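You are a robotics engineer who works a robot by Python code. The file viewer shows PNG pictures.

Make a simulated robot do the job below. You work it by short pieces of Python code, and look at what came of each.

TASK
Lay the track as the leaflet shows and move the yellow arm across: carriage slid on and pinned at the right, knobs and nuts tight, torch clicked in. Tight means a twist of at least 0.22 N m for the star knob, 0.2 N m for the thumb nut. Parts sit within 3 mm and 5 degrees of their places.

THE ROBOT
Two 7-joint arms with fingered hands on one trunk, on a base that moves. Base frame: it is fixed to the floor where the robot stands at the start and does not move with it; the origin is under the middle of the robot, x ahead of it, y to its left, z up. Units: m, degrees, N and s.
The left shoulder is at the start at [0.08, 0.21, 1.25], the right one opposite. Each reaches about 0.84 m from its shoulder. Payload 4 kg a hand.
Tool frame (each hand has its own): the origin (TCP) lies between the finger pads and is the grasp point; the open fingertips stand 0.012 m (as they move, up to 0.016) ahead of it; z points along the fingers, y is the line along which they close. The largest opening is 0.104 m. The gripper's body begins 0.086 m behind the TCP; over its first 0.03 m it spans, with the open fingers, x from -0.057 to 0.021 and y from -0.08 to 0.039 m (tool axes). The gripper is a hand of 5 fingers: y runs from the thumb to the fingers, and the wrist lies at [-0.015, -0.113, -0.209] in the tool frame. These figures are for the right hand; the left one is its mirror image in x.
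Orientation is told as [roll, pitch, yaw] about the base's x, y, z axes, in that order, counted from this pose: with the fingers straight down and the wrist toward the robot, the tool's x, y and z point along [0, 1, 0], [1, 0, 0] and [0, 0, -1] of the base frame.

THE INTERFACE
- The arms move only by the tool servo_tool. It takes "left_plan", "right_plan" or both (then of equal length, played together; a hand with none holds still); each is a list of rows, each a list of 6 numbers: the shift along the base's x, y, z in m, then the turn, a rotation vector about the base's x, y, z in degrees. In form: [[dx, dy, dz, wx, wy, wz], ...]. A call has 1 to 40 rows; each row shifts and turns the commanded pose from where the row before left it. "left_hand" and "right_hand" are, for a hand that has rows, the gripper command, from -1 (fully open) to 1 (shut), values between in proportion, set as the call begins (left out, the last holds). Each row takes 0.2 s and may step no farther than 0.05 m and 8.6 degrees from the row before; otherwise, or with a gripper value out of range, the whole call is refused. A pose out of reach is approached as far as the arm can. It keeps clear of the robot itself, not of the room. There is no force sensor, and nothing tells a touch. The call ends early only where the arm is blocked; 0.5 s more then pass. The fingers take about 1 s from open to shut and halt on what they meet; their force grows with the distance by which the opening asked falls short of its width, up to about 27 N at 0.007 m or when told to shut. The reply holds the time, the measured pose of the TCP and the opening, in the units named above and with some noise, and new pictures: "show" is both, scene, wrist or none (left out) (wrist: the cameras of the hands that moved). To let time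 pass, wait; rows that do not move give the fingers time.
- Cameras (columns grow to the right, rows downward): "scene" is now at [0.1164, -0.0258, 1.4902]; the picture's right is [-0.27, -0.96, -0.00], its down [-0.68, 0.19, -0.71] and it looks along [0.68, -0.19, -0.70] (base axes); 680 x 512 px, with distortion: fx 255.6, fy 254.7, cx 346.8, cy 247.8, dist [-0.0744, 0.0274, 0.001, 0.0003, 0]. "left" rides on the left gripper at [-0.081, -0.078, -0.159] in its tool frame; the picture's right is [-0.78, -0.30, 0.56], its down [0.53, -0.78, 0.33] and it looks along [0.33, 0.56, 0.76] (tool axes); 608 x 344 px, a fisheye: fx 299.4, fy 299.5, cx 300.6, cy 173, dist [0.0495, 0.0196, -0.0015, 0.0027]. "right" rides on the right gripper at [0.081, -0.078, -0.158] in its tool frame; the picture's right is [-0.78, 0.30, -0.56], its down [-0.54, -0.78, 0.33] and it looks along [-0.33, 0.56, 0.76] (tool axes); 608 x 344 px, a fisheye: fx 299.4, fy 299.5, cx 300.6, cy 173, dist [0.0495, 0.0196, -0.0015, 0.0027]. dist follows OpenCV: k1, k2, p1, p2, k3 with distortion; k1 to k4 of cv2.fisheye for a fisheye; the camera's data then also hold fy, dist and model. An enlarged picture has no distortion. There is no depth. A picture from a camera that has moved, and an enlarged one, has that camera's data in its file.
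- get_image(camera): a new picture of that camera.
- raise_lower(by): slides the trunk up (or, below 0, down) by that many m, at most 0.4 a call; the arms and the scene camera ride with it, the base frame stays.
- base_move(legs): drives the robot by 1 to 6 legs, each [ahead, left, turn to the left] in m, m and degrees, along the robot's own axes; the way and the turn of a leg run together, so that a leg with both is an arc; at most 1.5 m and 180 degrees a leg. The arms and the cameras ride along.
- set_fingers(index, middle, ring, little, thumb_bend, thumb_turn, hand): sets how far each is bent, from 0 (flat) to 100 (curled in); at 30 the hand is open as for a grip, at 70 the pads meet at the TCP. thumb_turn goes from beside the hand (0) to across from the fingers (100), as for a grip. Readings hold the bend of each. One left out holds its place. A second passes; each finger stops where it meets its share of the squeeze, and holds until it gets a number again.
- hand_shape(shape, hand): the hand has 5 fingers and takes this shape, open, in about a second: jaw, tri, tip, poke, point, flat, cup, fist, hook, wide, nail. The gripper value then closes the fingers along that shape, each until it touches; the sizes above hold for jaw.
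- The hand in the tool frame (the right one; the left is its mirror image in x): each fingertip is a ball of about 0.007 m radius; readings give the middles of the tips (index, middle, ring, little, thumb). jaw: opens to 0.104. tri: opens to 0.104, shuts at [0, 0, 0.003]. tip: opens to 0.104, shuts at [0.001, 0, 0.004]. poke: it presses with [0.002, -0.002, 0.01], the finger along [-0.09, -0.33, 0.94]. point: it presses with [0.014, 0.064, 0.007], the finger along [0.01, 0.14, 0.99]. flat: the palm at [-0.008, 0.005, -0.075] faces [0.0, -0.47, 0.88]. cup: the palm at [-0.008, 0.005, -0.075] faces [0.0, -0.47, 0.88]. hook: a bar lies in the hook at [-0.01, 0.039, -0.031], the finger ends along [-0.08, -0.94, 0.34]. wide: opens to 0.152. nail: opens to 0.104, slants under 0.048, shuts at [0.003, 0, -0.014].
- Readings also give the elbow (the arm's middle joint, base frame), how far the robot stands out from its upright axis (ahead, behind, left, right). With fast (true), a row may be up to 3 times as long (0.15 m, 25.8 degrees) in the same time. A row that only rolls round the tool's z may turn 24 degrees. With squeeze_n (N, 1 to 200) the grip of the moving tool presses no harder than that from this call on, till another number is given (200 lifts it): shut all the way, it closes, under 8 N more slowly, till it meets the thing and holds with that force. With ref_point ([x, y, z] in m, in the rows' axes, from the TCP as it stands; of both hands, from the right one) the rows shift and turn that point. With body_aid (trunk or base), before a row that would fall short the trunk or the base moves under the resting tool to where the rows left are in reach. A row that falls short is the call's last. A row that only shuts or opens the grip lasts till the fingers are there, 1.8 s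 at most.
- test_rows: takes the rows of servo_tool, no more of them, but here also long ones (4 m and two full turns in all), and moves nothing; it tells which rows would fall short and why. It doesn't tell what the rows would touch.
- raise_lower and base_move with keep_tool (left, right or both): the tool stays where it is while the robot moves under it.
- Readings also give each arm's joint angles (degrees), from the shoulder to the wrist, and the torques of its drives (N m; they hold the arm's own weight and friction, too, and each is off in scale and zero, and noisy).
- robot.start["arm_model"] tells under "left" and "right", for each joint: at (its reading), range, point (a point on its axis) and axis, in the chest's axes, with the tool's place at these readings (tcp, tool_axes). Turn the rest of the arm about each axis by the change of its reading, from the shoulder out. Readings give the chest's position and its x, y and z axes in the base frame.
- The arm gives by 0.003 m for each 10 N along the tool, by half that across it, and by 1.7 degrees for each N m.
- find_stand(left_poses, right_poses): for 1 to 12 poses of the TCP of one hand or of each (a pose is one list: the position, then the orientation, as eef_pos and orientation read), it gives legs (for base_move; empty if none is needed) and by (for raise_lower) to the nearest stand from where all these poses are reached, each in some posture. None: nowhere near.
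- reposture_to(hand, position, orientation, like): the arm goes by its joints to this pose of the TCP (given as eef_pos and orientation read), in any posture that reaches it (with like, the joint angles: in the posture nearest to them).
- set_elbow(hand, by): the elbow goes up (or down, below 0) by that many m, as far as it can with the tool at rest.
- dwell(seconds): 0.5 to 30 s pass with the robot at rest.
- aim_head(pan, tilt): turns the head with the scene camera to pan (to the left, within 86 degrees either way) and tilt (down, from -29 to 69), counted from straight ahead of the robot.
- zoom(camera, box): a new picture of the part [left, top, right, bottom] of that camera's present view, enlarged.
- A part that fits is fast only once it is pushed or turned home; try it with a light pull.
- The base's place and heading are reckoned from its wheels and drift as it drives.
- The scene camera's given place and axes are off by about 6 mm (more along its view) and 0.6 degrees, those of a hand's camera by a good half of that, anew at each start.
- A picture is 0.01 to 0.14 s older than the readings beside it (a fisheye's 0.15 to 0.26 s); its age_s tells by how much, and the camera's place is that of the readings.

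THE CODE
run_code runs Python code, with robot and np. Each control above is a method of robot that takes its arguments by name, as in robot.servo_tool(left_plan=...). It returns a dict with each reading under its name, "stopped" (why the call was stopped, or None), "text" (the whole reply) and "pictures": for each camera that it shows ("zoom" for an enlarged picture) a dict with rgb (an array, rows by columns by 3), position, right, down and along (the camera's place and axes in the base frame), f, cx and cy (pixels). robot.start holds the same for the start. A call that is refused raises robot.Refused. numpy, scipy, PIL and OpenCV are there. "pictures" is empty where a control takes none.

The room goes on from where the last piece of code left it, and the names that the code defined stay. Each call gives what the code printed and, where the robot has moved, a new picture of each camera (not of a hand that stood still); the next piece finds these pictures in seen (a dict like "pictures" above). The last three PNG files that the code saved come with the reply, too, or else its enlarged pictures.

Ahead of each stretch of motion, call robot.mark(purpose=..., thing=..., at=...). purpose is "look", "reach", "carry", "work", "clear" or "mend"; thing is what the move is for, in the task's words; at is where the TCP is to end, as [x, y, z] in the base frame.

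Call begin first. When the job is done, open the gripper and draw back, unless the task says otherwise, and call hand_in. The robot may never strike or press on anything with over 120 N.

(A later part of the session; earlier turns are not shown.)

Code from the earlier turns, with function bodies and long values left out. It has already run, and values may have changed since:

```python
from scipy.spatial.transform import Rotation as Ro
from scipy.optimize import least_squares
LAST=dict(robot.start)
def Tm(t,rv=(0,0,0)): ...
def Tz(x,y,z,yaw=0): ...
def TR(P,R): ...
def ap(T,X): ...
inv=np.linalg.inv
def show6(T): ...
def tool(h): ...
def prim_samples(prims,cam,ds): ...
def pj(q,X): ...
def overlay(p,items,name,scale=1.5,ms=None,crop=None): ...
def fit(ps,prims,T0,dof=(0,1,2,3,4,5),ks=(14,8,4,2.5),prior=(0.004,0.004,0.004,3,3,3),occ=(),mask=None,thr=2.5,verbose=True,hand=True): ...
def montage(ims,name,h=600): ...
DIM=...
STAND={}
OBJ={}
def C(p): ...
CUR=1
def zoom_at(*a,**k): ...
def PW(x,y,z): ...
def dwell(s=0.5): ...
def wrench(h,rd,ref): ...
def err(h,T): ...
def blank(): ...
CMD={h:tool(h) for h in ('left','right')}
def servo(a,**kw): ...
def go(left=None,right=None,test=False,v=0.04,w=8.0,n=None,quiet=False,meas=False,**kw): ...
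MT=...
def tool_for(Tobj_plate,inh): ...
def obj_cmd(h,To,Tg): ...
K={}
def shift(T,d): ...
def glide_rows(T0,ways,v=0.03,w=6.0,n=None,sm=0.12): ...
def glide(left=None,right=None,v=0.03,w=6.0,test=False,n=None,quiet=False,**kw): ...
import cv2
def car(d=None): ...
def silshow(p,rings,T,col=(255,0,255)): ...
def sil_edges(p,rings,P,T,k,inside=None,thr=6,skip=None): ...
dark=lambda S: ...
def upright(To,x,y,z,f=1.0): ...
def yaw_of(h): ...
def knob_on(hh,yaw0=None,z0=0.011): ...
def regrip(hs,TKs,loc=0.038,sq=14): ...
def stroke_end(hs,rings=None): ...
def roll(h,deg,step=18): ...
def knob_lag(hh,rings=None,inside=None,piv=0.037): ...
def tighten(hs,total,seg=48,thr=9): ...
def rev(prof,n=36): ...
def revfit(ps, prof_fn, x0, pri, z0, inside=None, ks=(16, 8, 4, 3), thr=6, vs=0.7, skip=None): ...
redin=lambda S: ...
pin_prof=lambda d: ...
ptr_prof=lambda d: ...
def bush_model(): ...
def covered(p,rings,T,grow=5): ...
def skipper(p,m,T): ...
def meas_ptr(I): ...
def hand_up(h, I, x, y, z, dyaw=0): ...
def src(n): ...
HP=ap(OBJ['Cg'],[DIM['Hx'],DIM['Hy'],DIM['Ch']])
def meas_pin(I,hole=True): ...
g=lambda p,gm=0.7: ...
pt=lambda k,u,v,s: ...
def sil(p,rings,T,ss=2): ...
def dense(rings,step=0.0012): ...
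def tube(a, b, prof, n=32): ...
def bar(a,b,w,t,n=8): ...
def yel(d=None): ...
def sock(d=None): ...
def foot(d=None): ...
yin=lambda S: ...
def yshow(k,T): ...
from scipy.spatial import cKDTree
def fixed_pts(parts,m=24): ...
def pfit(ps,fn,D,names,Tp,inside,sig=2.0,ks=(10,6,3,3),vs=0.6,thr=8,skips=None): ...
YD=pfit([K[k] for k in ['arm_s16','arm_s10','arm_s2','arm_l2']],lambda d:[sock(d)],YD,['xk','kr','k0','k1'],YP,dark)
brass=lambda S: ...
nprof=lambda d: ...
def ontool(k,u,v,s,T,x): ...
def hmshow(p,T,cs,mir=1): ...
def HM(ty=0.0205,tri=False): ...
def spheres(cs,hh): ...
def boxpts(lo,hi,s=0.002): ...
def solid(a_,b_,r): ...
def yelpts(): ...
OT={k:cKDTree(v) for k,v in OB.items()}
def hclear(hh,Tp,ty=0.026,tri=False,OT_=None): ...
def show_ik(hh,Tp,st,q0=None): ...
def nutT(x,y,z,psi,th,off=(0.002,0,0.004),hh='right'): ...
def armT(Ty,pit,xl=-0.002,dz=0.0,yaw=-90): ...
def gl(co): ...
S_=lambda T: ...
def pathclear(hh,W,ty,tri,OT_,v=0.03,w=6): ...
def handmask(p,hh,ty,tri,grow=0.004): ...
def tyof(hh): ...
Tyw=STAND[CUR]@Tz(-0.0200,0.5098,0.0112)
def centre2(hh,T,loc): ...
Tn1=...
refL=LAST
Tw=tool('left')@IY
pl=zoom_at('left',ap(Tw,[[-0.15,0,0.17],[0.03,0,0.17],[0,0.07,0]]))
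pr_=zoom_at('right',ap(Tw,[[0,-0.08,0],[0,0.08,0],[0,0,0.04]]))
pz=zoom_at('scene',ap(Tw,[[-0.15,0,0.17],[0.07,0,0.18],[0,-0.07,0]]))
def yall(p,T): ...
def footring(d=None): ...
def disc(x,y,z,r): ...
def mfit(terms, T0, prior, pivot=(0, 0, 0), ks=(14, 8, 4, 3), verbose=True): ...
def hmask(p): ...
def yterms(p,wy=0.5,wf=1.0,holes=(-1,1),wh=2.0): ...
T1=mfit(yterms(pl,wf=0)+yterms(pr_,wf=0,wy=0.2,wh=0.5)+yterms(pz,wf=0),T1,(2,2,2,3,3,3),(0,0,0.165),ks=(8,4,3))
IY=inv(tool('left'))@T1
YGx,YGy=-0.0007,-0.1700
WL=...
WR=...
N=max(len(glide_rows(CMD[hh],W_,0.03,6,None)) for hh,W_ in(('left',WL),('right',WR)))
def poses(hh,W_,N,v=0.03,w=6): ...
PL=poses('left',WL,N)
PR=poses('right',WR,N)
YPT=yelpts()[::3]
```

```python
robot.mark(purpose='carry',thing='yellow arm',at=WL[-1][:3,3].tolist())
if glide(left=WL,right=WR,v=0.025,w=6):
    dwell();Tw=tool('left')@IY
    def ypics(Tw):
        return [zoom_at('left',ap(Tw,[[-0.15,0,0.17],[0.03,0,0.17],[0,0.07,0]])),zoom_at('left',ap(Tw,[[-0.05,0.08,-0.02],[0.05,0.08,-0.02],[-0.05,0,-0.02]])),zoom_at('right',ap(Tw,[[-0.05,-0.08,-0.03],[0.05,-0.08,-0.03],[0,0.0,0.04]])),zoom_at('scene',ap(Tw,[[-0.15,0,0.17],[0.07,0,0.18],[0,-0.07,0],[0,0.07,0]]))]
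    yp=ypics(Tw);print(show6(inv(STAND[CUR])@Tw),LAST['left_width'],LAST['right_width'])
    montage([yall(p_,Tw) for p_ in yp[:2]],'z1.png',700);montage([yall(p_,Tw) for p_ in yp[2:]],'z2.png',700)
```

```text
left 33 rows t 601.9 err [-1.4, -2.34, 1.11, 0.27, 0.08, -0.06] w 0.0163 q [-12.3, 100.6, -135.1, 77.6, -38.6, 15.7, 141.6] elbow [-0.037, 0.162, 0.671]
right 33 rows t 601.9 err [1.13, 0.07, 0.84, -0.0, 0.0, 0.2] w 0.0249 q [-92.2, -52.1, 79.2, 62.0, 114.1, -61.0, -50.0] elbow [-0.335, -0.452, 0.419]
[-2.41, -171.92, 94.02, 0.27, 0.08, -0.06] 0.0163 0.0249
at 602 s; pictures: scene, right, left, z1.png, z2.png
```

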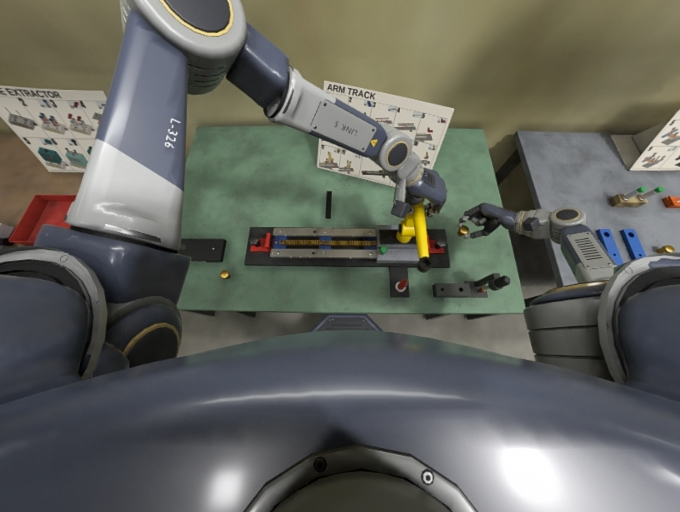

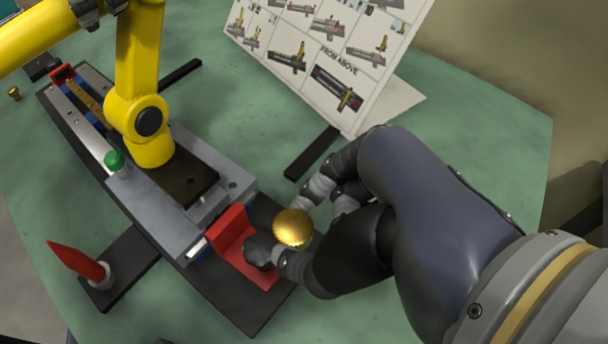

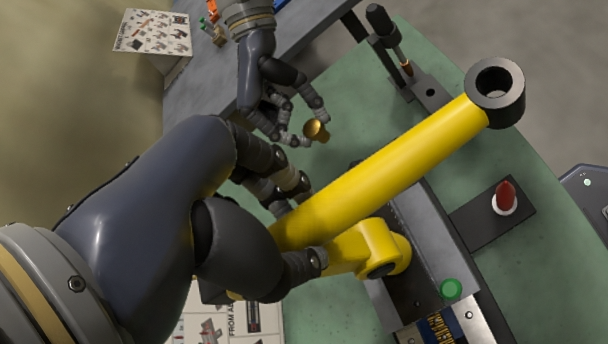

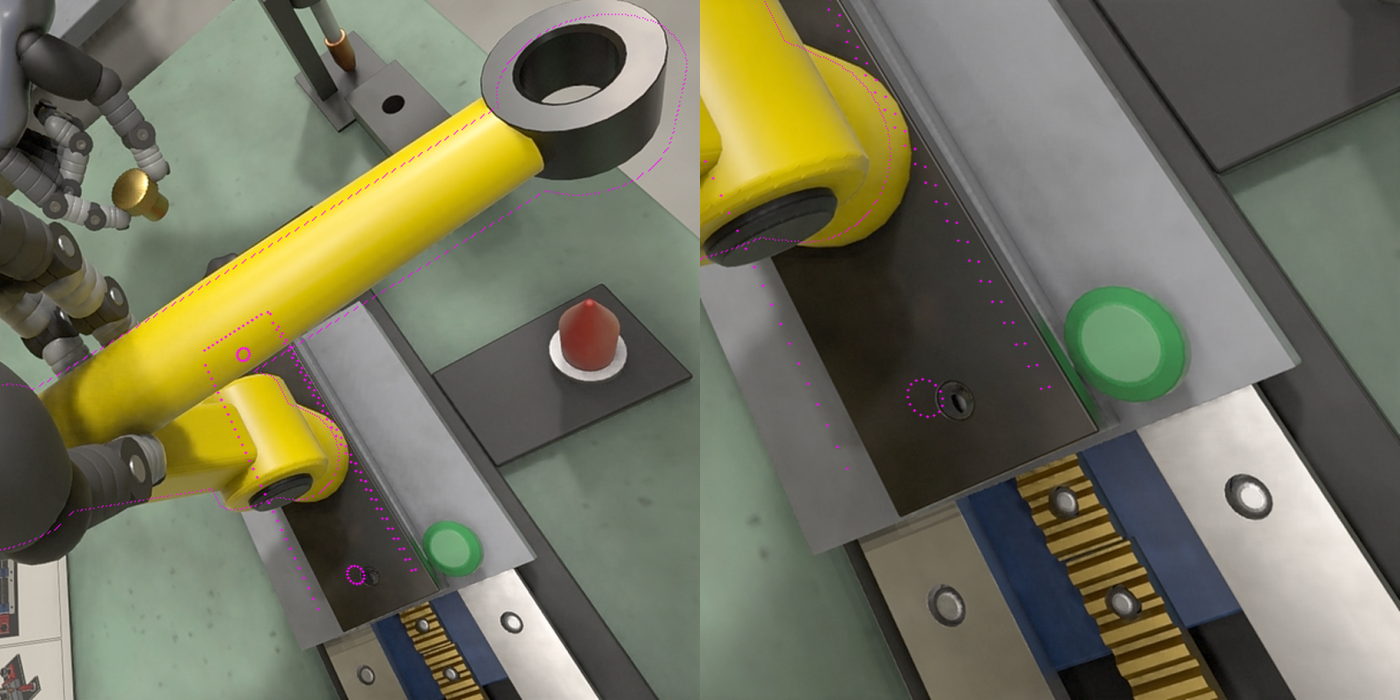

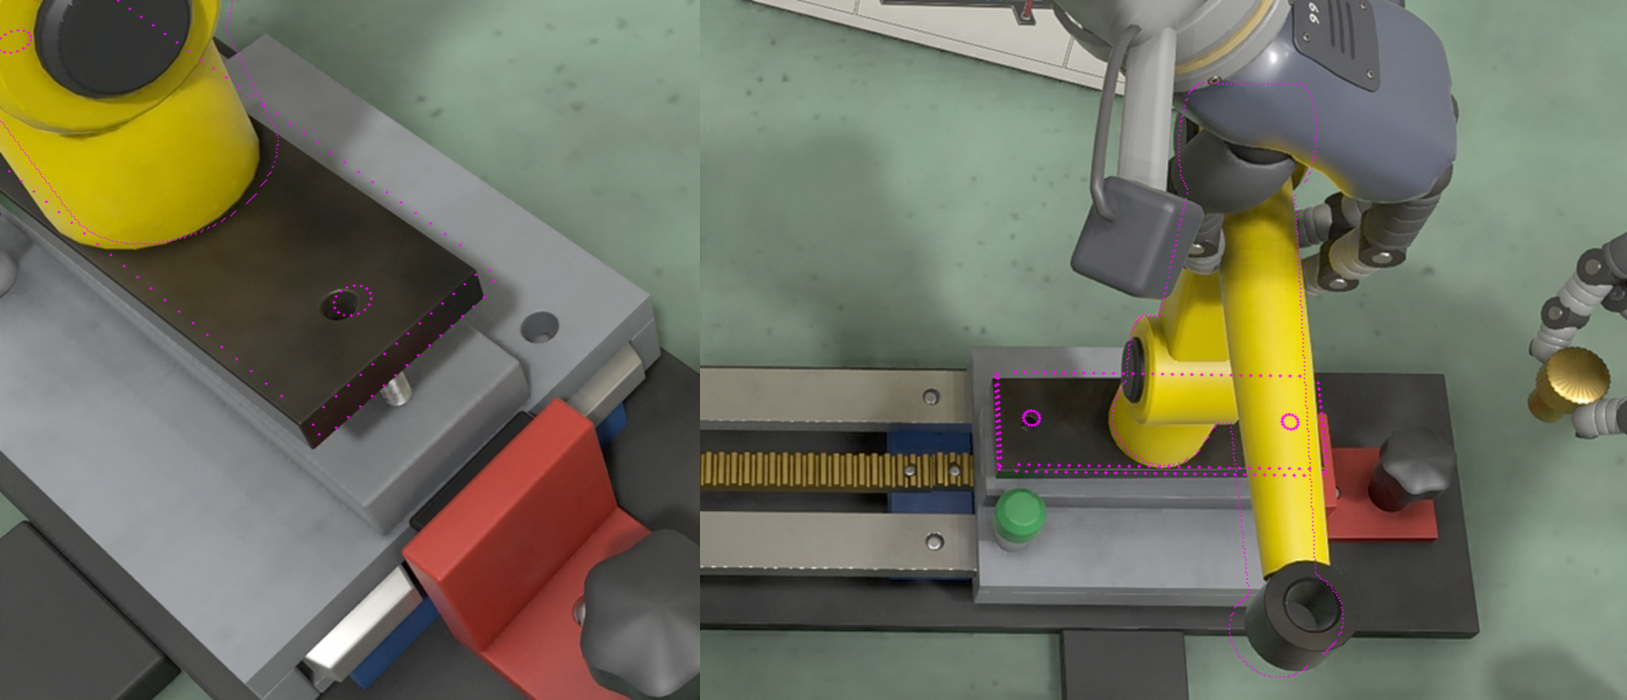

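```python
K['torch_l18']=zoom_at('left',np.array([PW(-0.15,-0.435,0.17),PW(-0.15,-0.435,0),PW(-0.10,-0.435,0)]))
CG=OBJ['Cg']
def anchor(p,Ty,verbose=True):
    # slide the camera so that the carriage is seen where it is known to be
    occ=[(Ty,[('occ',(-0.025,-0.075,-0.002),(0.025,0.075,0.010)),('occ',(-0.025,-0.027,0),(0.03,0.027,0.10)),('occ',(0,-0.02,0.06),(0.07,0.02,0.19)),('occ',(-0.16,-0.018,0.145),(0.05,0.018,0.185))]),(STAND[CUR]@Tz(*HP),[('occ',(-0.012,-0.012,0),(0.012,0.012,0.038))]),(STAND[CUR],[('occ',(-0.025,-0.27,0),(0.025,-0.248,0.053))])]
    T=fit([p],car(),STAND[CUR]@CG,dof=(0,1,2),ks=(12,6,3,2),prior=(0.002,0.002,0.0006,1,1,1),occ=occ,verbose=False)
    d=T[:3,3]-(STAND[CUR]@CG)[:3,3]
    if verbose: print('anchor',(d@STAND[CUR][:3,:3]*1000).round(2),end=' ')
    return dict(p,position=np.array(p['position'])-d),d
def ymeas(Tw,big=True,holes=True):
    yp=ypics(Tw);p1,d=anchor(yp[1],Tw);p0=dict(yp[0],position=np.array(yp[0]['position'])-d);p2,_=anchor(yp[2],Tw);p3,_=anchor(yp[3],Tw);yp=[p0,p1,p2,p3];print()
    T=Tw
    if big: T=mfit(yterms(p0,wf=0,holes=())+yterms(p2,wf=0.5,holes=())+yterms(p3,wf=0.5,holes=()),Tw,(2,2,2,3,3,3),(0,0,0.165),ks=(30,16,8),verbose=False)
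    T=mfit(yterms(p0,wf=0,holes=(),wy=0.25)+yterms(p1,wy=0.2,holes=(1,) if holes else ())+yterms(p2,wy=0.2,holes=(-1,) if holes else ())+yterms(p3,wy=0.25,holes=()),T,(2,2,2,3,3,3),(0,0,0.165),ks=(8,4,3))
    To=inv(STAND[CUR])@T
    st_=[ap(CG,[s_*DIM['Sx'],0,DIM['Ph']]) for s_ in(1,-1)]
    print('pose',show6(To),'holes off (left,right)',[((ap(To,[0,s_*0.058,0])-q_)*1000).round(1).tolist() for s_,q_ in zip((1,-1),st_)])
    ims=[overlay(dict(p_,rgb=silshow(dict(p_,rgb=g(p_)),yel()+[sock()],T)),[(foot(),T),(car(),STAND[CUR]@CG)],None) for p_ in yp]
    return T,To,ims
T1,To,ims=ymeas(Tw);montage(ims[:2],'z1.png',700);montage(ims[2:],'z2.png',700)
```

```text
anchor [-1.96  0.71  0.29] anchor [-0.56  1.63 -0.55] anchor [-0.25 -0.44  0.24] 
mfit [(222, 0.4), (55, 1.7), (55, 0.2), (120, 0.5), (27, 0.4), (68, 1.0), (84, 0.8), (26, 0.3), (129, 1.1), (21, 1.8), (77, 2.6)] moved [-1.35  0.07 -0.55  0.05 -0.32  0.51]
pose [-6.24, -169.01, 93.0, 1.52, 1.15, 1.82] holes off (left,right) [[-7.4, 1.0, 34.9], [-3.6, 1.1, 31.8]]
at 602 s; pictures: z1.png, z2.png
```

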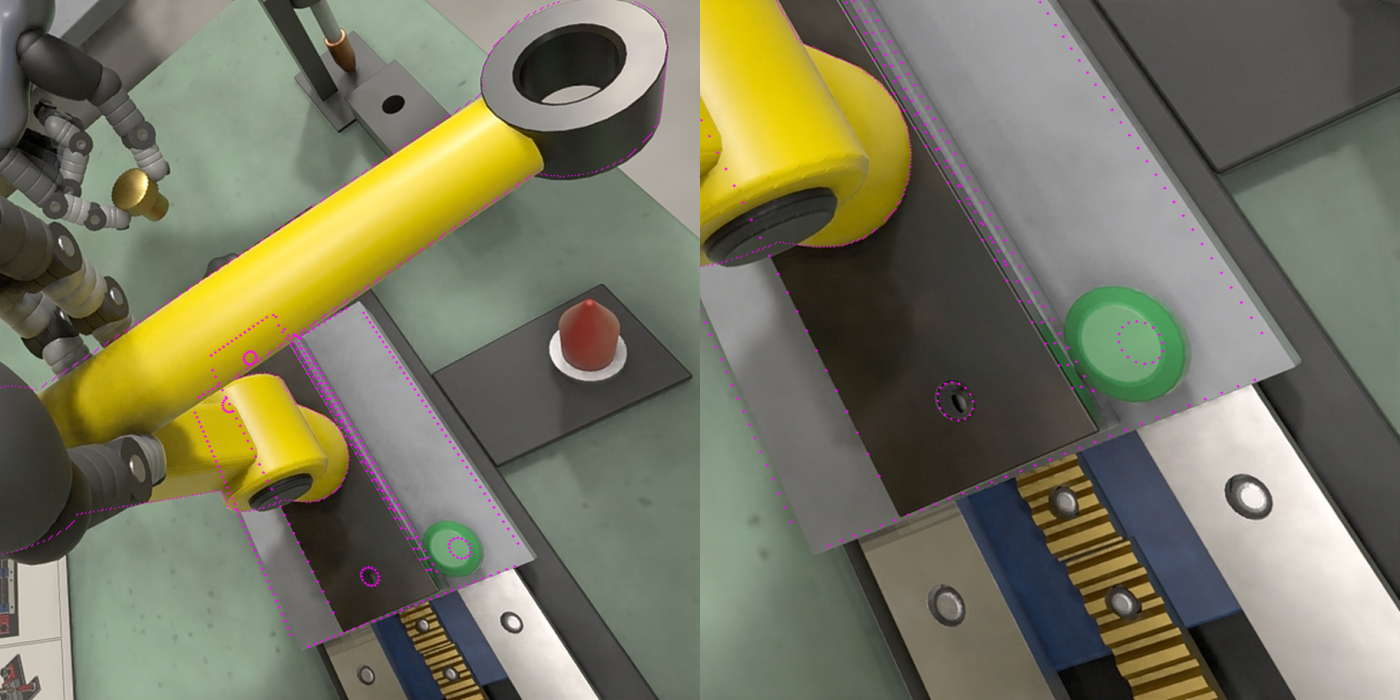

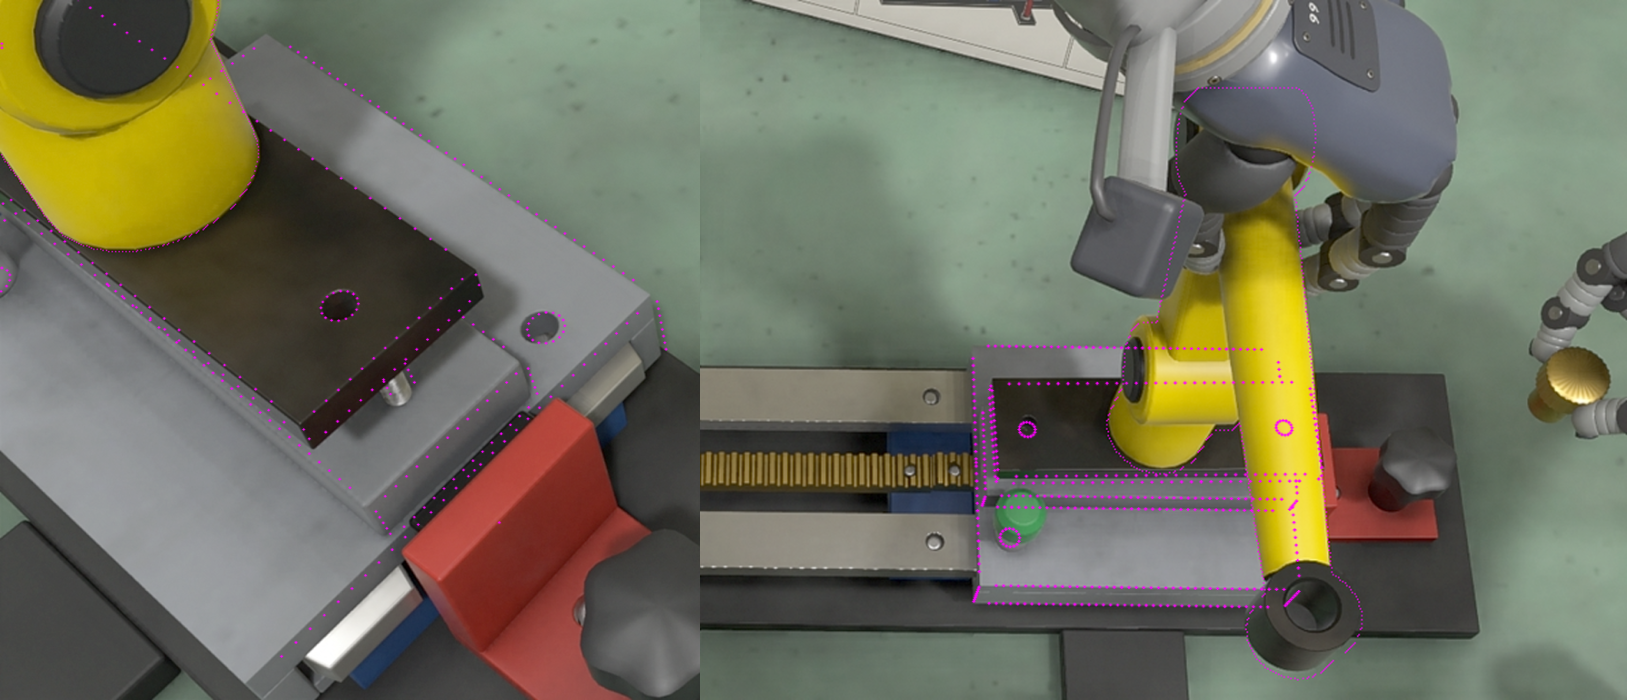

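```python
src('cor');p=zoom_at('right',PW(0,-0.2,0.06));print([k for k in p]);p2=dict(p,position=np.array(p['position'])+0.01);print(C(p)['position'],C(p2)['position'])
blank()
```

```text
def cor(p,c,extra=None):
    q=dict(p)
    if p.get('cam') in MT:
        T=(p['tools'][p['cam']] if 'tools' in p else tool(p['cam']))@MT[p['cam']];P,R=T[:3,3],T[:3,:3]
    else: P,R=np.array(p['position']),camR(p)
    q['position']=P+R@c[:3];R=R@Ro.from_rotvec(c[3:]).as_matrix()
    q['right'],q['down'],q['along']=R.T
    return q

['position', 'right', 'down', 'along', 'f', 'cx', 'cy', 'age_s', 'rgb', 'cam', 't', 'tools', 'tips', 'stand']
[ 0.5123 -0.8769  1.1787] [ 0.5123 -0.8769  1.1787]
at 602 s; pictures: z0.png
```

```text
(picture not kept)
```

```python
def slide(p,d):
    q=dict(p,position=np.array(p['position'])-d)
    if p['cam'] in MT: q['tools']={k:(TR(v[:3,3]-d,v[:3,:3]) if k==p['cam'] else v) for k,v in p['tools'].items()}
    return q
def anchor(p,Ty,verbose=True,more=()):
    occ=[(Ty,[('occ',(-0.025,-0.075,-0.002),(0.025,0.075,0.010)),('occ',(-0.025,-0.027,0),(0.03,0.027,0.10)),('occ',(0,-0.02,0.06),(0.07,0.02,0.19)),('occ',(-0.16,-0.018,0.145),(0.05,0.018,0.185))]),(STAND[CUR]@Tz(*HP),[('occ',(-0.012,-0.012,0),(0.012,0.012,0.038))]),(STAND[CUR],[('occ',(-0.025,-0.27,0),(0.025,-0.248,0.053))])]+list(more)
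    T=fit([p],car(),STAND[CUR]@CG,dof=(0,1,2),ks=(12,6,3,2),prior=(0.002,0.002,0.0006,1,1,1),occ=occ,verbose=False)
    d=T[:3,3]-(STAND[CUR]@CG)[:3,3]
    if verbose: print('anchor',(d@STAND[CUR][:3,:3]*1000).round(2),end=' ')
    return slide(p,d),d
def ymeas(Tw,big=True,holes=True):
    yp=ypics(Tw);p1,d=anchor(yp[1],Tw);p0=slide(yp[0],d);p2,_=anchor(yp[2],Tw);p3,_=anchor(yp[3],Tw);yp=[p0,p1,p2,p3];print()
    T=Tw
    if big: T=mfit(yterms(p0,wf=0,holes=())+yterms(p2,wf=0.5,holes=())+yterms(p3,wf=0.5,holes=()),Tw,(2,2,2,3,3,3),(0,0,0.165),ks=(30,16,8),verbose=False)
    T=mfit(yterms(p0,wf=0,holes=(),wy=0.15)+yterms(p1,wy=0.2,holes=(1,) if holes else ())+yterms(p2,wy=0.2,holes=(-1,) if holes else ())+yterms(p3,wy=0.25,holes=()),T,(2,2,2,3,3,3),(0,0,0.165),ks=(8,4,3))
    To=inv(STAND[CUR])@T
    st_=[ap(CG,[s_*DIM['Sx'],0,DIM['Ph']]) for s_ in(1,-1)]
    print('pose',show6(To),'holes off (left,right)',[((ap(To,[0,s_*0.058,0])-q_)*1000).round(1).tolist() for s_,q_ in zip((1,-1),st_)])
    ims=[overlay(dict(p_,rgb=silshow(dict(p_,rgb=g(p_)),yel()+[sock()],T)),[(foot(),T),(car(),STAND[CUR]@CG)],None) for p_ in yp]
    return T,To,ims
T1,To,ims=ymeas(T1,big=False);montage(ims[:2],'z1.png',700);montage(ims[2:],'z2.png',700)
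```

```text
anchor [-1.93  0.63  0.05] anchor [-0.78  1.25 -0.02] anchor [-0.25 -0.45  0.37] 
mfit [(231, 0.6), (21, 2.0), (56, 1.5), (125, 0.5), (28, 0.6), (79, 1.0), (107, 1.9), (27, 0.5), (123, 0.5), (17, 1.4), (86, 0.9)] moved [ 0.68 -1.58 -0.37  0.31 -0.29 -0.43]
pose [-4.7, -169.63, 92.58, 1.82, 0.87, 1.38] holes off (left,right) [[-5.4, 0.4, 34.8], [-2.5, 0.5, 31.1]]
at 602 s; pictures: z1.png, z2.png
```

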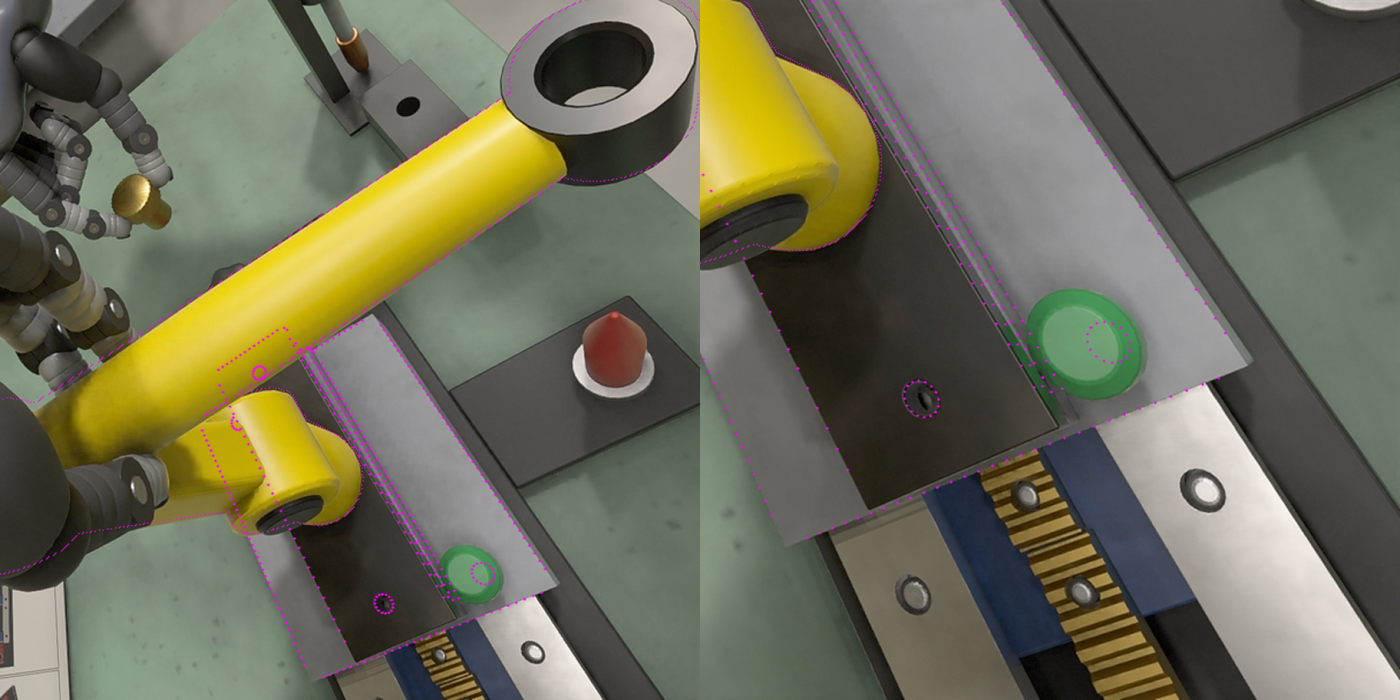

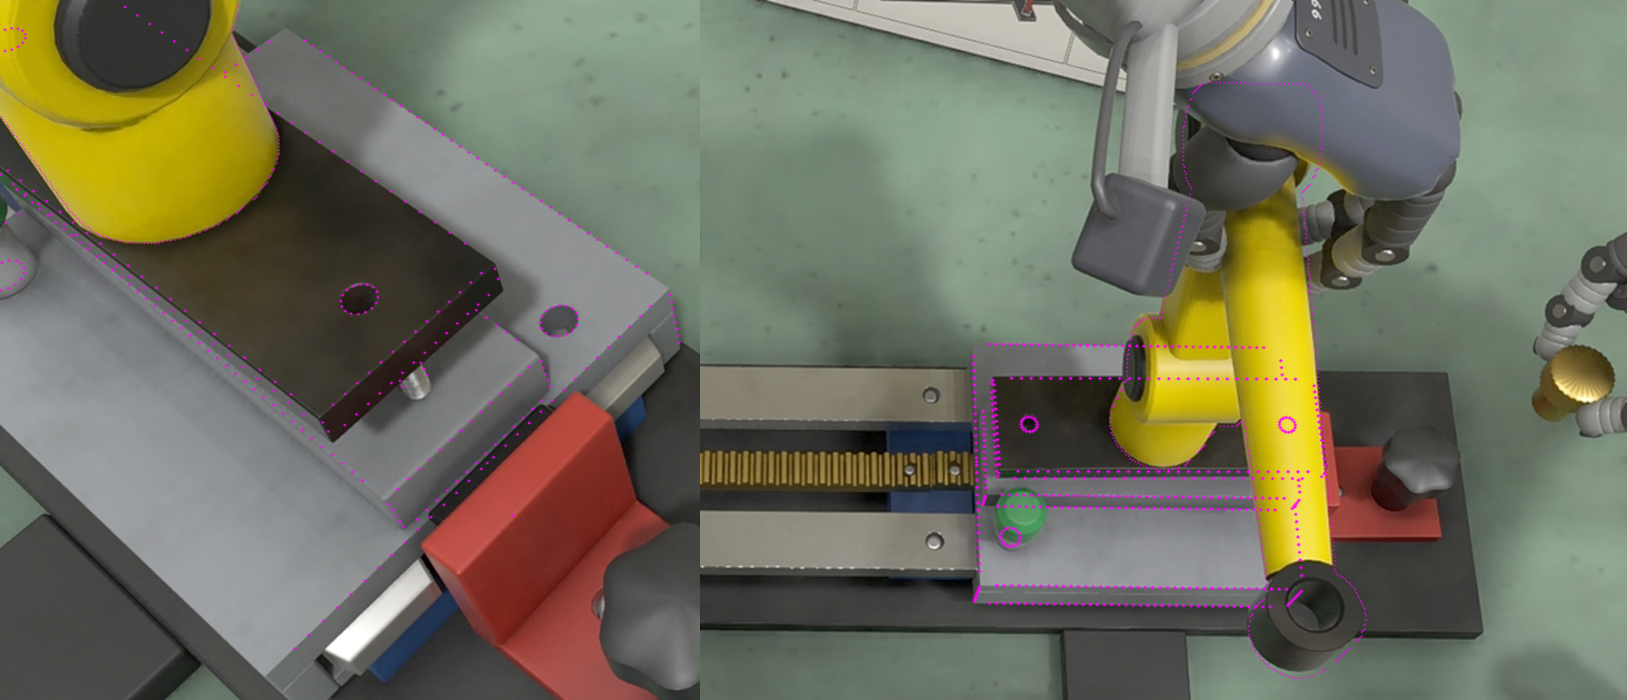

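```python
IY=inv(tool('left'))@T1
G=obj_cmd('left',To,Tz(YGx,YGy-0.0001,0.0862,-0.05))
robot.mark(purpose='carry',thing='yellow arm',at=G[:3,3].tolist())
glide(left=G,v=0.003,w=0.8);dwell()
T1,To,ims=ymeas(tool('left')@IY);montage(ims[1:3],'z1.png',700)
```

```text
left 7 rows t 603.9 err [-2.45, -1.73, -0.92, 0.25, -0.29, -0.03] w 0.0158 q [-9.8, 98.8, -134.0, 78.9, -40.0, 13.5, 138.2] elbow [-0.032, 0.176, 0.661]
anchor [-2.55  0.69 -1.33] anchor [-1.38  0.38  1.37] anchor [-0.28 -0.41  0.43] 
mfit [(222, 0.5), (34, 2.5), (66, 0.6), (140, 0.7), (26, 0.6), (73, 0.7), (105, 2.1), (27, 0.4), (113, 0.5), (46, 2.0), (103, 0.5)] moved [-1.12  0.02 -0.05  0.08 -0.3   0.23]
pose [-0.21, -167.07, 85.95, 0.53, 0.64, -2.88] holes off (left,right) [[3.4, 2.9, 26.8], [-2.3, 3.0, 25.7]]
at 604 s; pictures: scene, left, z1.png
```

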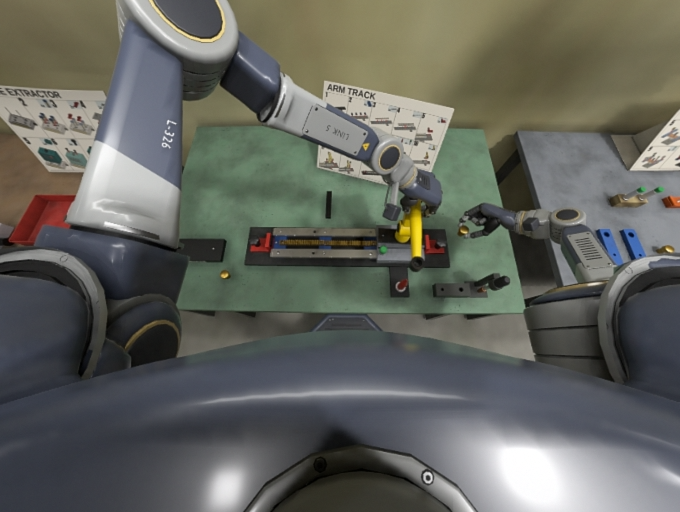

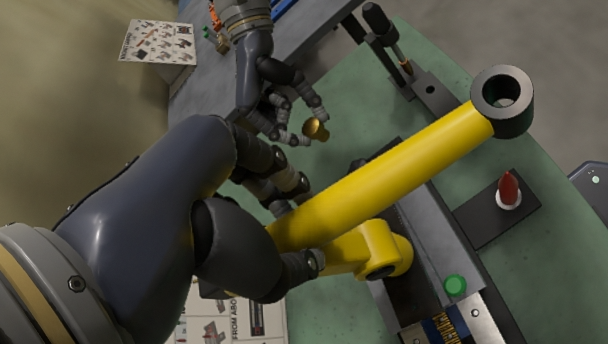

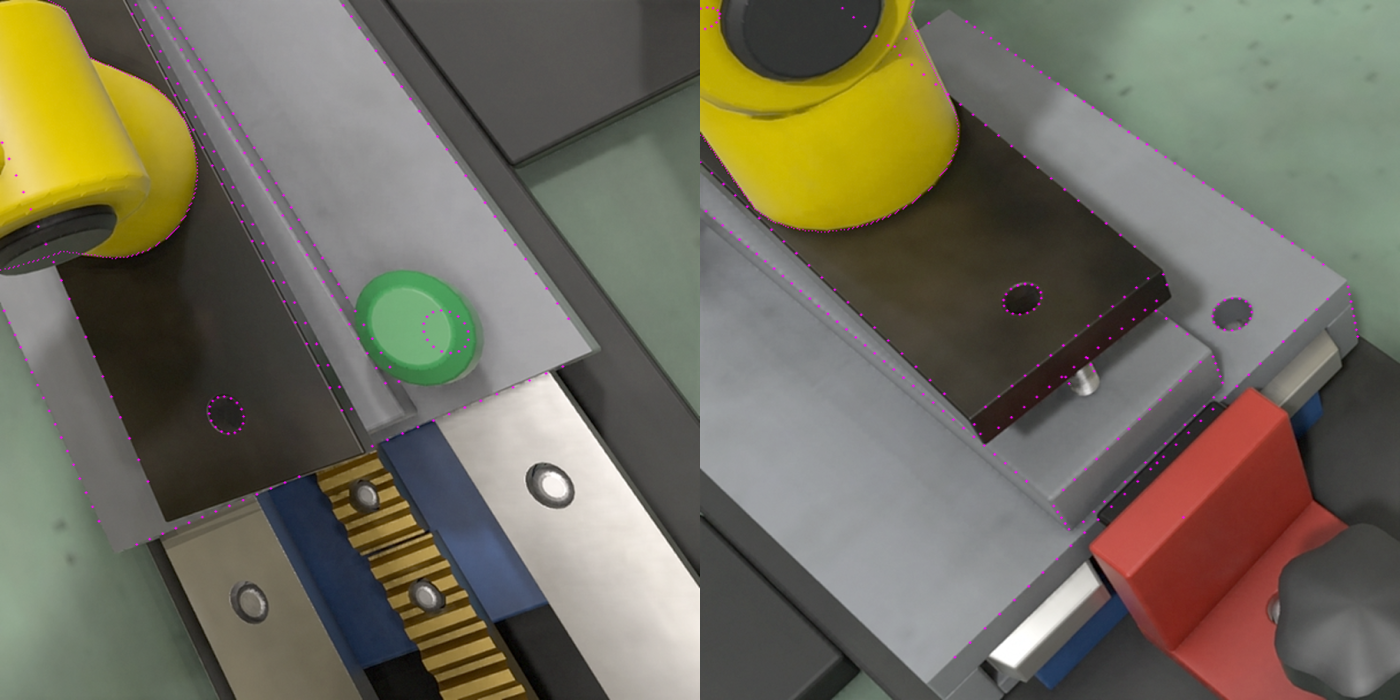

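```python
print(LAST['left_fingertips'],LAST['left_bend'])
IY=inv(tool('left'))@T1
def ygoal(To,z,dx=0,dy=0,dyaw=0):
    yaw=np.degrees(np.arctan2(To[1,0],To[0,0]));return TR([YGx+dx,YGy-0.0001+dy,z],Ro.from_euler('z',-0.05+dyaw-yaw,degrees=True).as_matrix()@To[:3,:3])
G=obj_cmd('left',To,ygoal(To,0.0845))
glide(left=G,v=0.0015,w=0.6);dwell()
print(LAST['left_fingertips'])
T1,To,ims=ymeas(tool('left')@IY);montage(ims[1:3],'z1.png',700)
```

```text
[[-0.0081, 0.0149, 0.0049], [0.0111, 0.0156, 0.0043], [0.0262, -0.0056, -0.0653], [0.0372, -0.0061, -0.07], [0.0029, -0.0202, 0.0031]] [63.0, 63.0, 100.0, 100.0, 62.0, 100.0]
left 8 rows t 606.1 err [0.36, -2.08, 0.73, 0.36, -0.28, -0.06] w 0.0162 q [-12.0, 100.2, -137.0, 79.3, -38.8, 10.6, 141.9] elbow [-0.036, 0.164, 0.667]
[[-0.0097, 0.0148, 0.0038], [0.0111, 0.0156, 0.0043], [0.0262, -0.0056, -0.0653], [0.0372, -0.0061, -0.07], [0.0025, -0.0217, 0.0033]]
anchor [-1.27 -0.3   0.69] anchor [-1.24  0.64  1.34] anchor [-0.23 -0.42  0.22] 
mfit [(229, 0.6), (41, 3.0), (61, 0.8), (140, 0.9), (29, 0.4), (71, 0.4), (109, 2.6), (22, 0.4), (116, 0.4), (41, 3.2), (102, 0.9)] moved [-1.8  -0.34 -0.13  0.25 -0.6   0.24]
pose [-0.18, -169.04, 84.15, 0.6, 0.41, -1.15] holes off (left,right) [[1.7, 1.0, 25.1], [-0.5, 1.0, 23.9]]
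at 607 s; pictures: scene, z1.png
```

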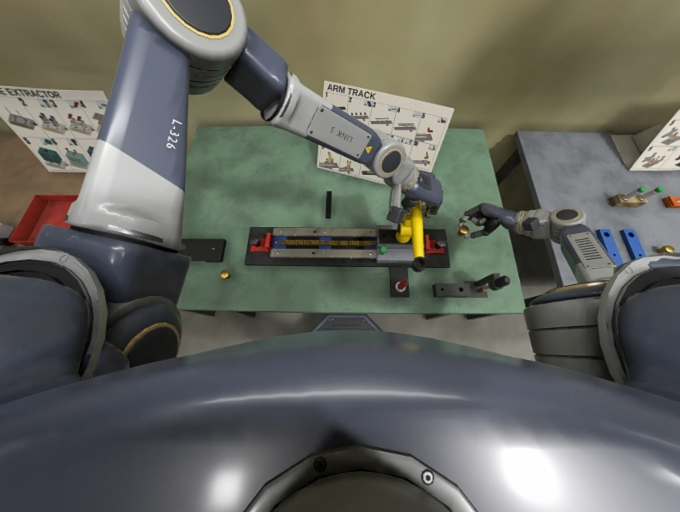

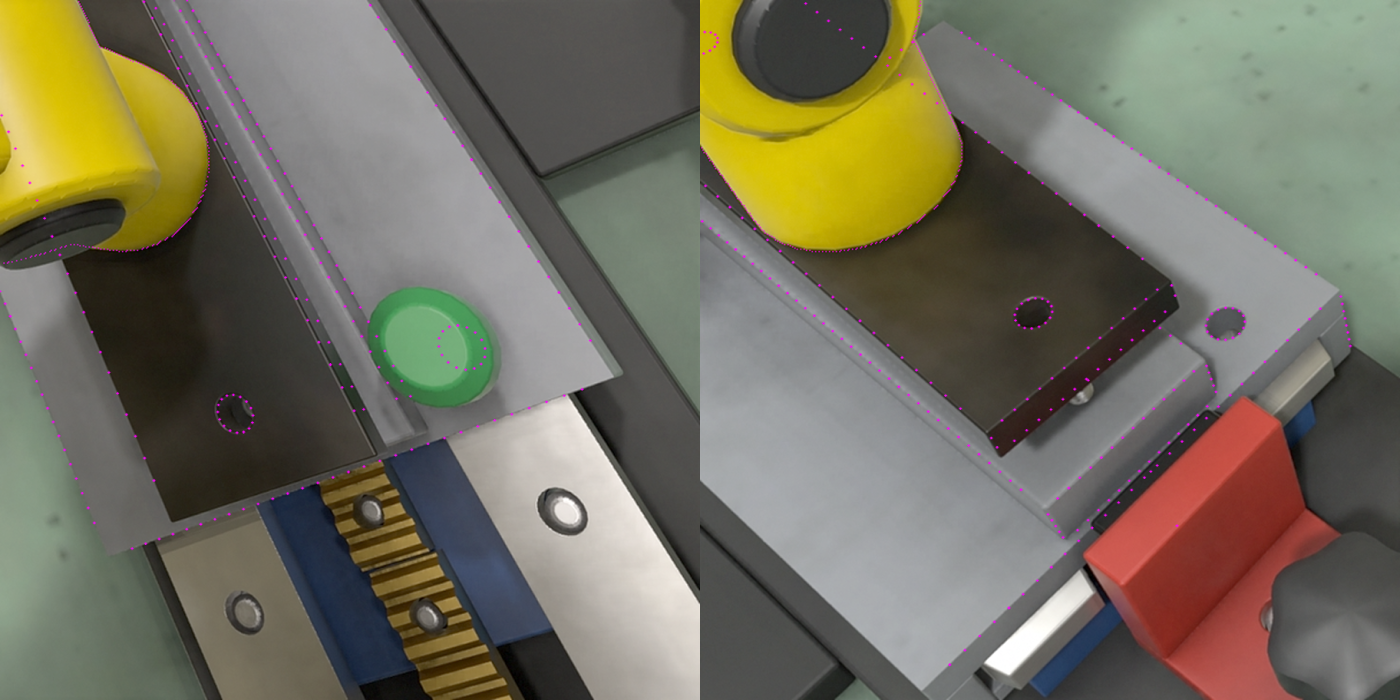

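```python
IY=inv(tool('left'))@T1;refL=LAST
G1=obj_cmd('left',To,ygoal(To,0.0840));G2=shift(G1,[0,0,-0.0075])
go(left=[G1,G1,G2],v=0.0015,w=0.5);dwell()
print(LAST['left_fingertips'],err('left',CMD['left']),wrench('left',LAST,refL))
T1,To,ims=ymeas(tool('left')@IY);montage(ims[1:3],'z1.png',700)
```

```text
left t 608.6 err [-0.96, -2.16, 6.88, 0.08, -0.58, 0.05] w 0.0172 q [-13.4, 100.7, -138.7, 79.3, -38.0, 8.8, 143.6] elbow [-0.038, 0.156, 0.67]
[[-0.0094, 0.0135, 0.0036], [0.0113, 0.0154, 0.0038], [0.0262, -0.0056, -0.0653], [0.0372, -0.0061, -0.07], [0.0025, -0.0217, 0.0033]] [-0.83 -2.22  6.88  0.08 -0.58  0.05] (array([ 3.6469,  3.7361, 12.6261]), array([-1.8902,  2.3654, -1.9279]))
anchor [ 1.15 -0.54 -0.05] anchor [-0.24  0.44 -2.  ] anchor [-0.28 -0.39  0.3 ] 
mfit [(214, 0.9), (40, 2.1), (23, 2.1), (126, 0.3), (13, 1.3), (69, 2.0), (114, 2.2), (24, 0.4), (115, 0.4), (8, 1.6), (98, 0.4)] moved [-3.08 -0.2   0.46  0.33 -0.96  0.19]
pose [-3.15, -170.68, 84.62, 0.3, -0.38, -0.75] holes off (left,right) [[-1.7, -0.6, 25.3], [-3.1, -0.6, 24.7]]
at 609 s; pictures: scene, z1.png
```

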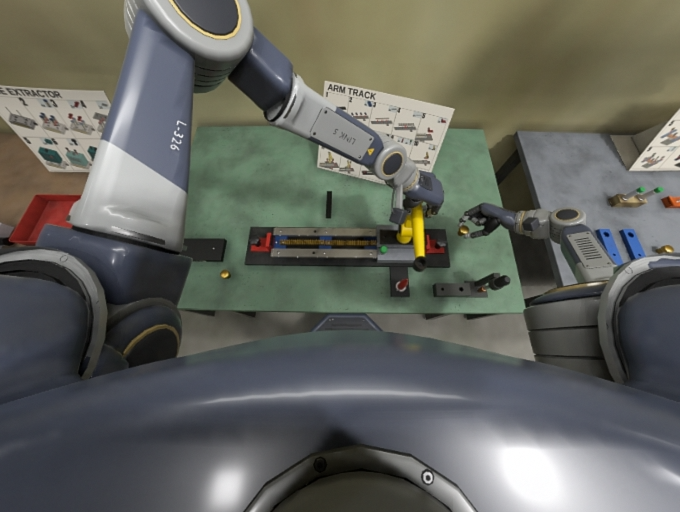

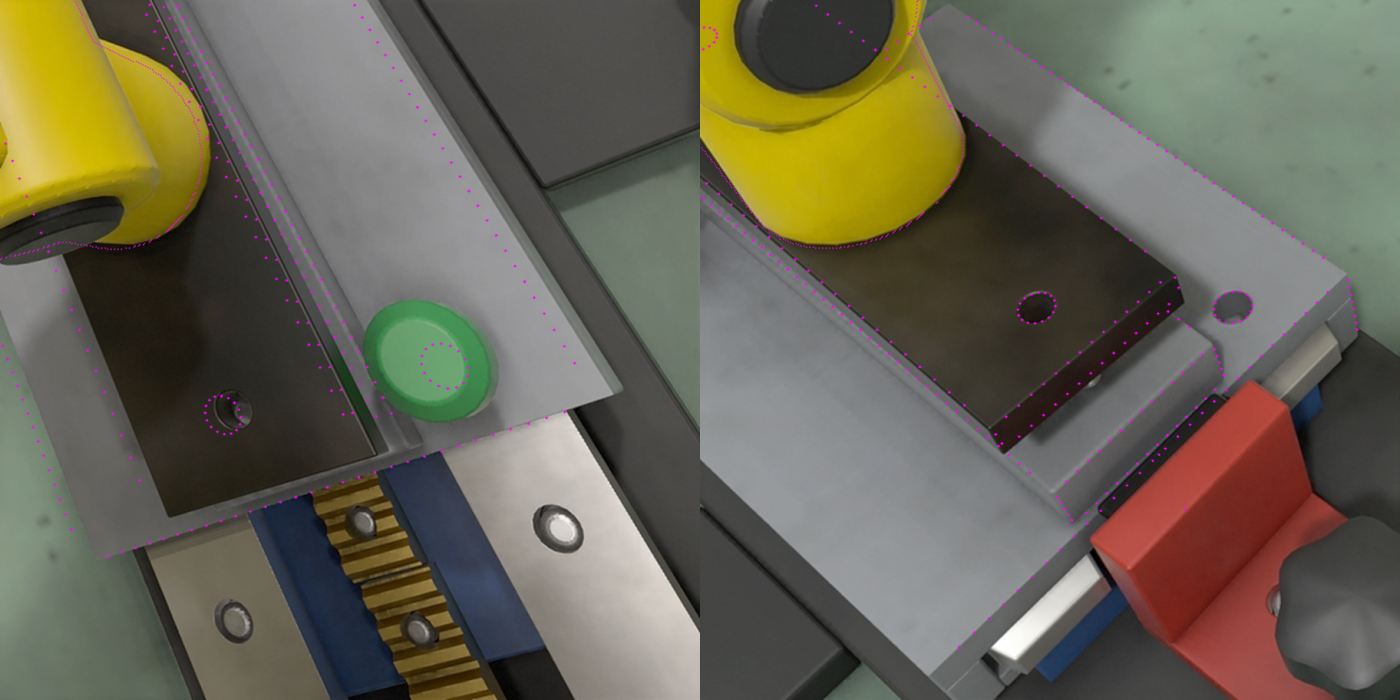

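```python
def anchor(p,Ty,verbose=True,more=()):
    occ=[(Ty,[('occ',(-0.025,-0.075,-0.003),(0.025,0.075,0.010)),('occ',(-0.025,-0.027,0),(0.03,0.027,0.10)),('occ',(0,-0.02,0.06),(0.07,0.02,0.19)),('occ',(-0.16,-0.018,0.145),(0.05,0.018,0.185))]),(STAND[CUR]@Tz(*HP),[('occ',(-0.012,-0.012,0),(0.012,0.012,0.038))]),(STAND[CUR],[('occ',(-0.025,-0.27,0),(0.025,-0.248,0.053))])]+list(more)
    best=None
    for s0 in ([(0,0),(-0.003,0),(0.003,0),(0,0.002),(0,-0.002)] if p['cam']!='scene' else [(0,0)]):
        T=fit([p],car(),STAND[CUR]@Tz(s0[0],s0[1],0)@CG,dof=(0,1,2),ks=(12,6,3,2),prior=(0.003,0.003,0.0002,1,1,1),occ=occ,verbose=False)
        q_=C(p);P_,Tn_,V_,ID_=prim_samples(car(),ap(inv(T),np.array(q_['position'])));U=pj(q_,ap(T,P_));U2=pj(q_,ap(T,P_+Tn_*0.0005));t_=U2-U;n_=np.c_[-t_[:,1],t_[:,0]];n_/=np.linalg.norm(n_,axis=1)[:,None]+1e-9
        im=cv2.GaussianBlur(p['rgb'].astype(np.float32),(0,0),0.8);f_=lambda U:cv2.remap(im,U[:,None,0].astype(np.float32),U[:,None,1].astype(np.float32),cv2.INTER_LINEAR)[:,0]
        ok=(U>3).all(1)&(U[:,0]<im.shape[1]-4)&(U[:,1]<im.shape[0]-4);sc_=np.minimum(np.linalg.norm(f_(U+1.2*n_)-f_(U-1.2*n_),axis=1),25)[ok].sum()
        if best is None or sc_>best[0]: best=(sc_,T)
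    d=best[1][:3,3]-(STAND[CUR]@CG)[:3,3]
    if verbose: print('anchor',(d@STAND[CUR][:3,:3]*1000).round(2),end=' ')
    return slide(p,d),d
FB=-0.002
def footring(d=None):
    d=d or YD;cs=[(-1,-1),(1,-1),(1,1),(-1,1),(-1,-1)];q_=np.concatenate([np.linspace(p0,p1,n_,endpoint=False) for p0,p1,n_ in zip(cs[:-1],cs[1:],(14,44,14,44))])*[d['fw'],d['fl']]
    return [np.c_[q_,np.full(len(q_),z_)] for z_ in (FB,d['ft'])]
def foot(d=None):
    d=d or YD;return [('box',(-d['fw'],-d['fl'],FB),(d['fw'],d['fl'],d['ft']),(14,30,2))]+[('circ',(0,s_*0.058,d['ft']),0.0036,16) for s_ in(-1,1)]
T1,To,ims=ymeas(T1,big=False);montage(ims[1:3],'z1.png',700)
zl=zoom_at('left',ap(T1,[0,0.058,0.004]),minsz=0.5);zr=zoom_at('right',ap(T1,[0,-0.058,0.0]),minsz=0.5)
montage([overlay(dict(q_,rgb=g(q_,0.45)),[],None) for q_ in (zl,zr)],'z2.png',700)
```

```text
Traceback (most recent call last):
  File "code258", line 19, in <module>
    T1,To,ims=ymeas(T1,big=False);montage(ims[1:3],'z1.png',700)
              ~~~~~^^^^^^^^^^^^^^
  File "code254", line 12, in ymeas
    yp=ypics(Tw);p1,d=anchor(yp[1],Tw);p0=slide(yp[0],d);p2,_=anchor(yp[2],Tw);p3,_=anchor(yp[3],Tw);yp=[p0,p1,p2,p3];print()
                      ~~~~~~^^^^^^^^^^
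  File "code258", line 6, in anchor
    q_=C(p);P_,Tn_,V_,ID_=prim_samples(car(),ap(inv(T),np.array(q_['position'])));U=pj(q_,ap(T,P_));U2=pj(q_,ap(T,P_+Tn_*0.0005));t_=U2-U;n_=np.c_[-t_[:,1],t_[:,0]];n_/=np.linalg.norm(n_,axis=1)[:,None]+1e-9
                          ~~~~~~~~~~~~^^^^^^^^^^^^^^^^^^^^^^^^^^^^^^^^^^^^^^^^^^^
TypeError: prim_samples() missing 1 required positional argument: 'ds'
at 609 s; pictures: 2233_zoom.png, 2235_zoom.png, 2237_zoom.png
```

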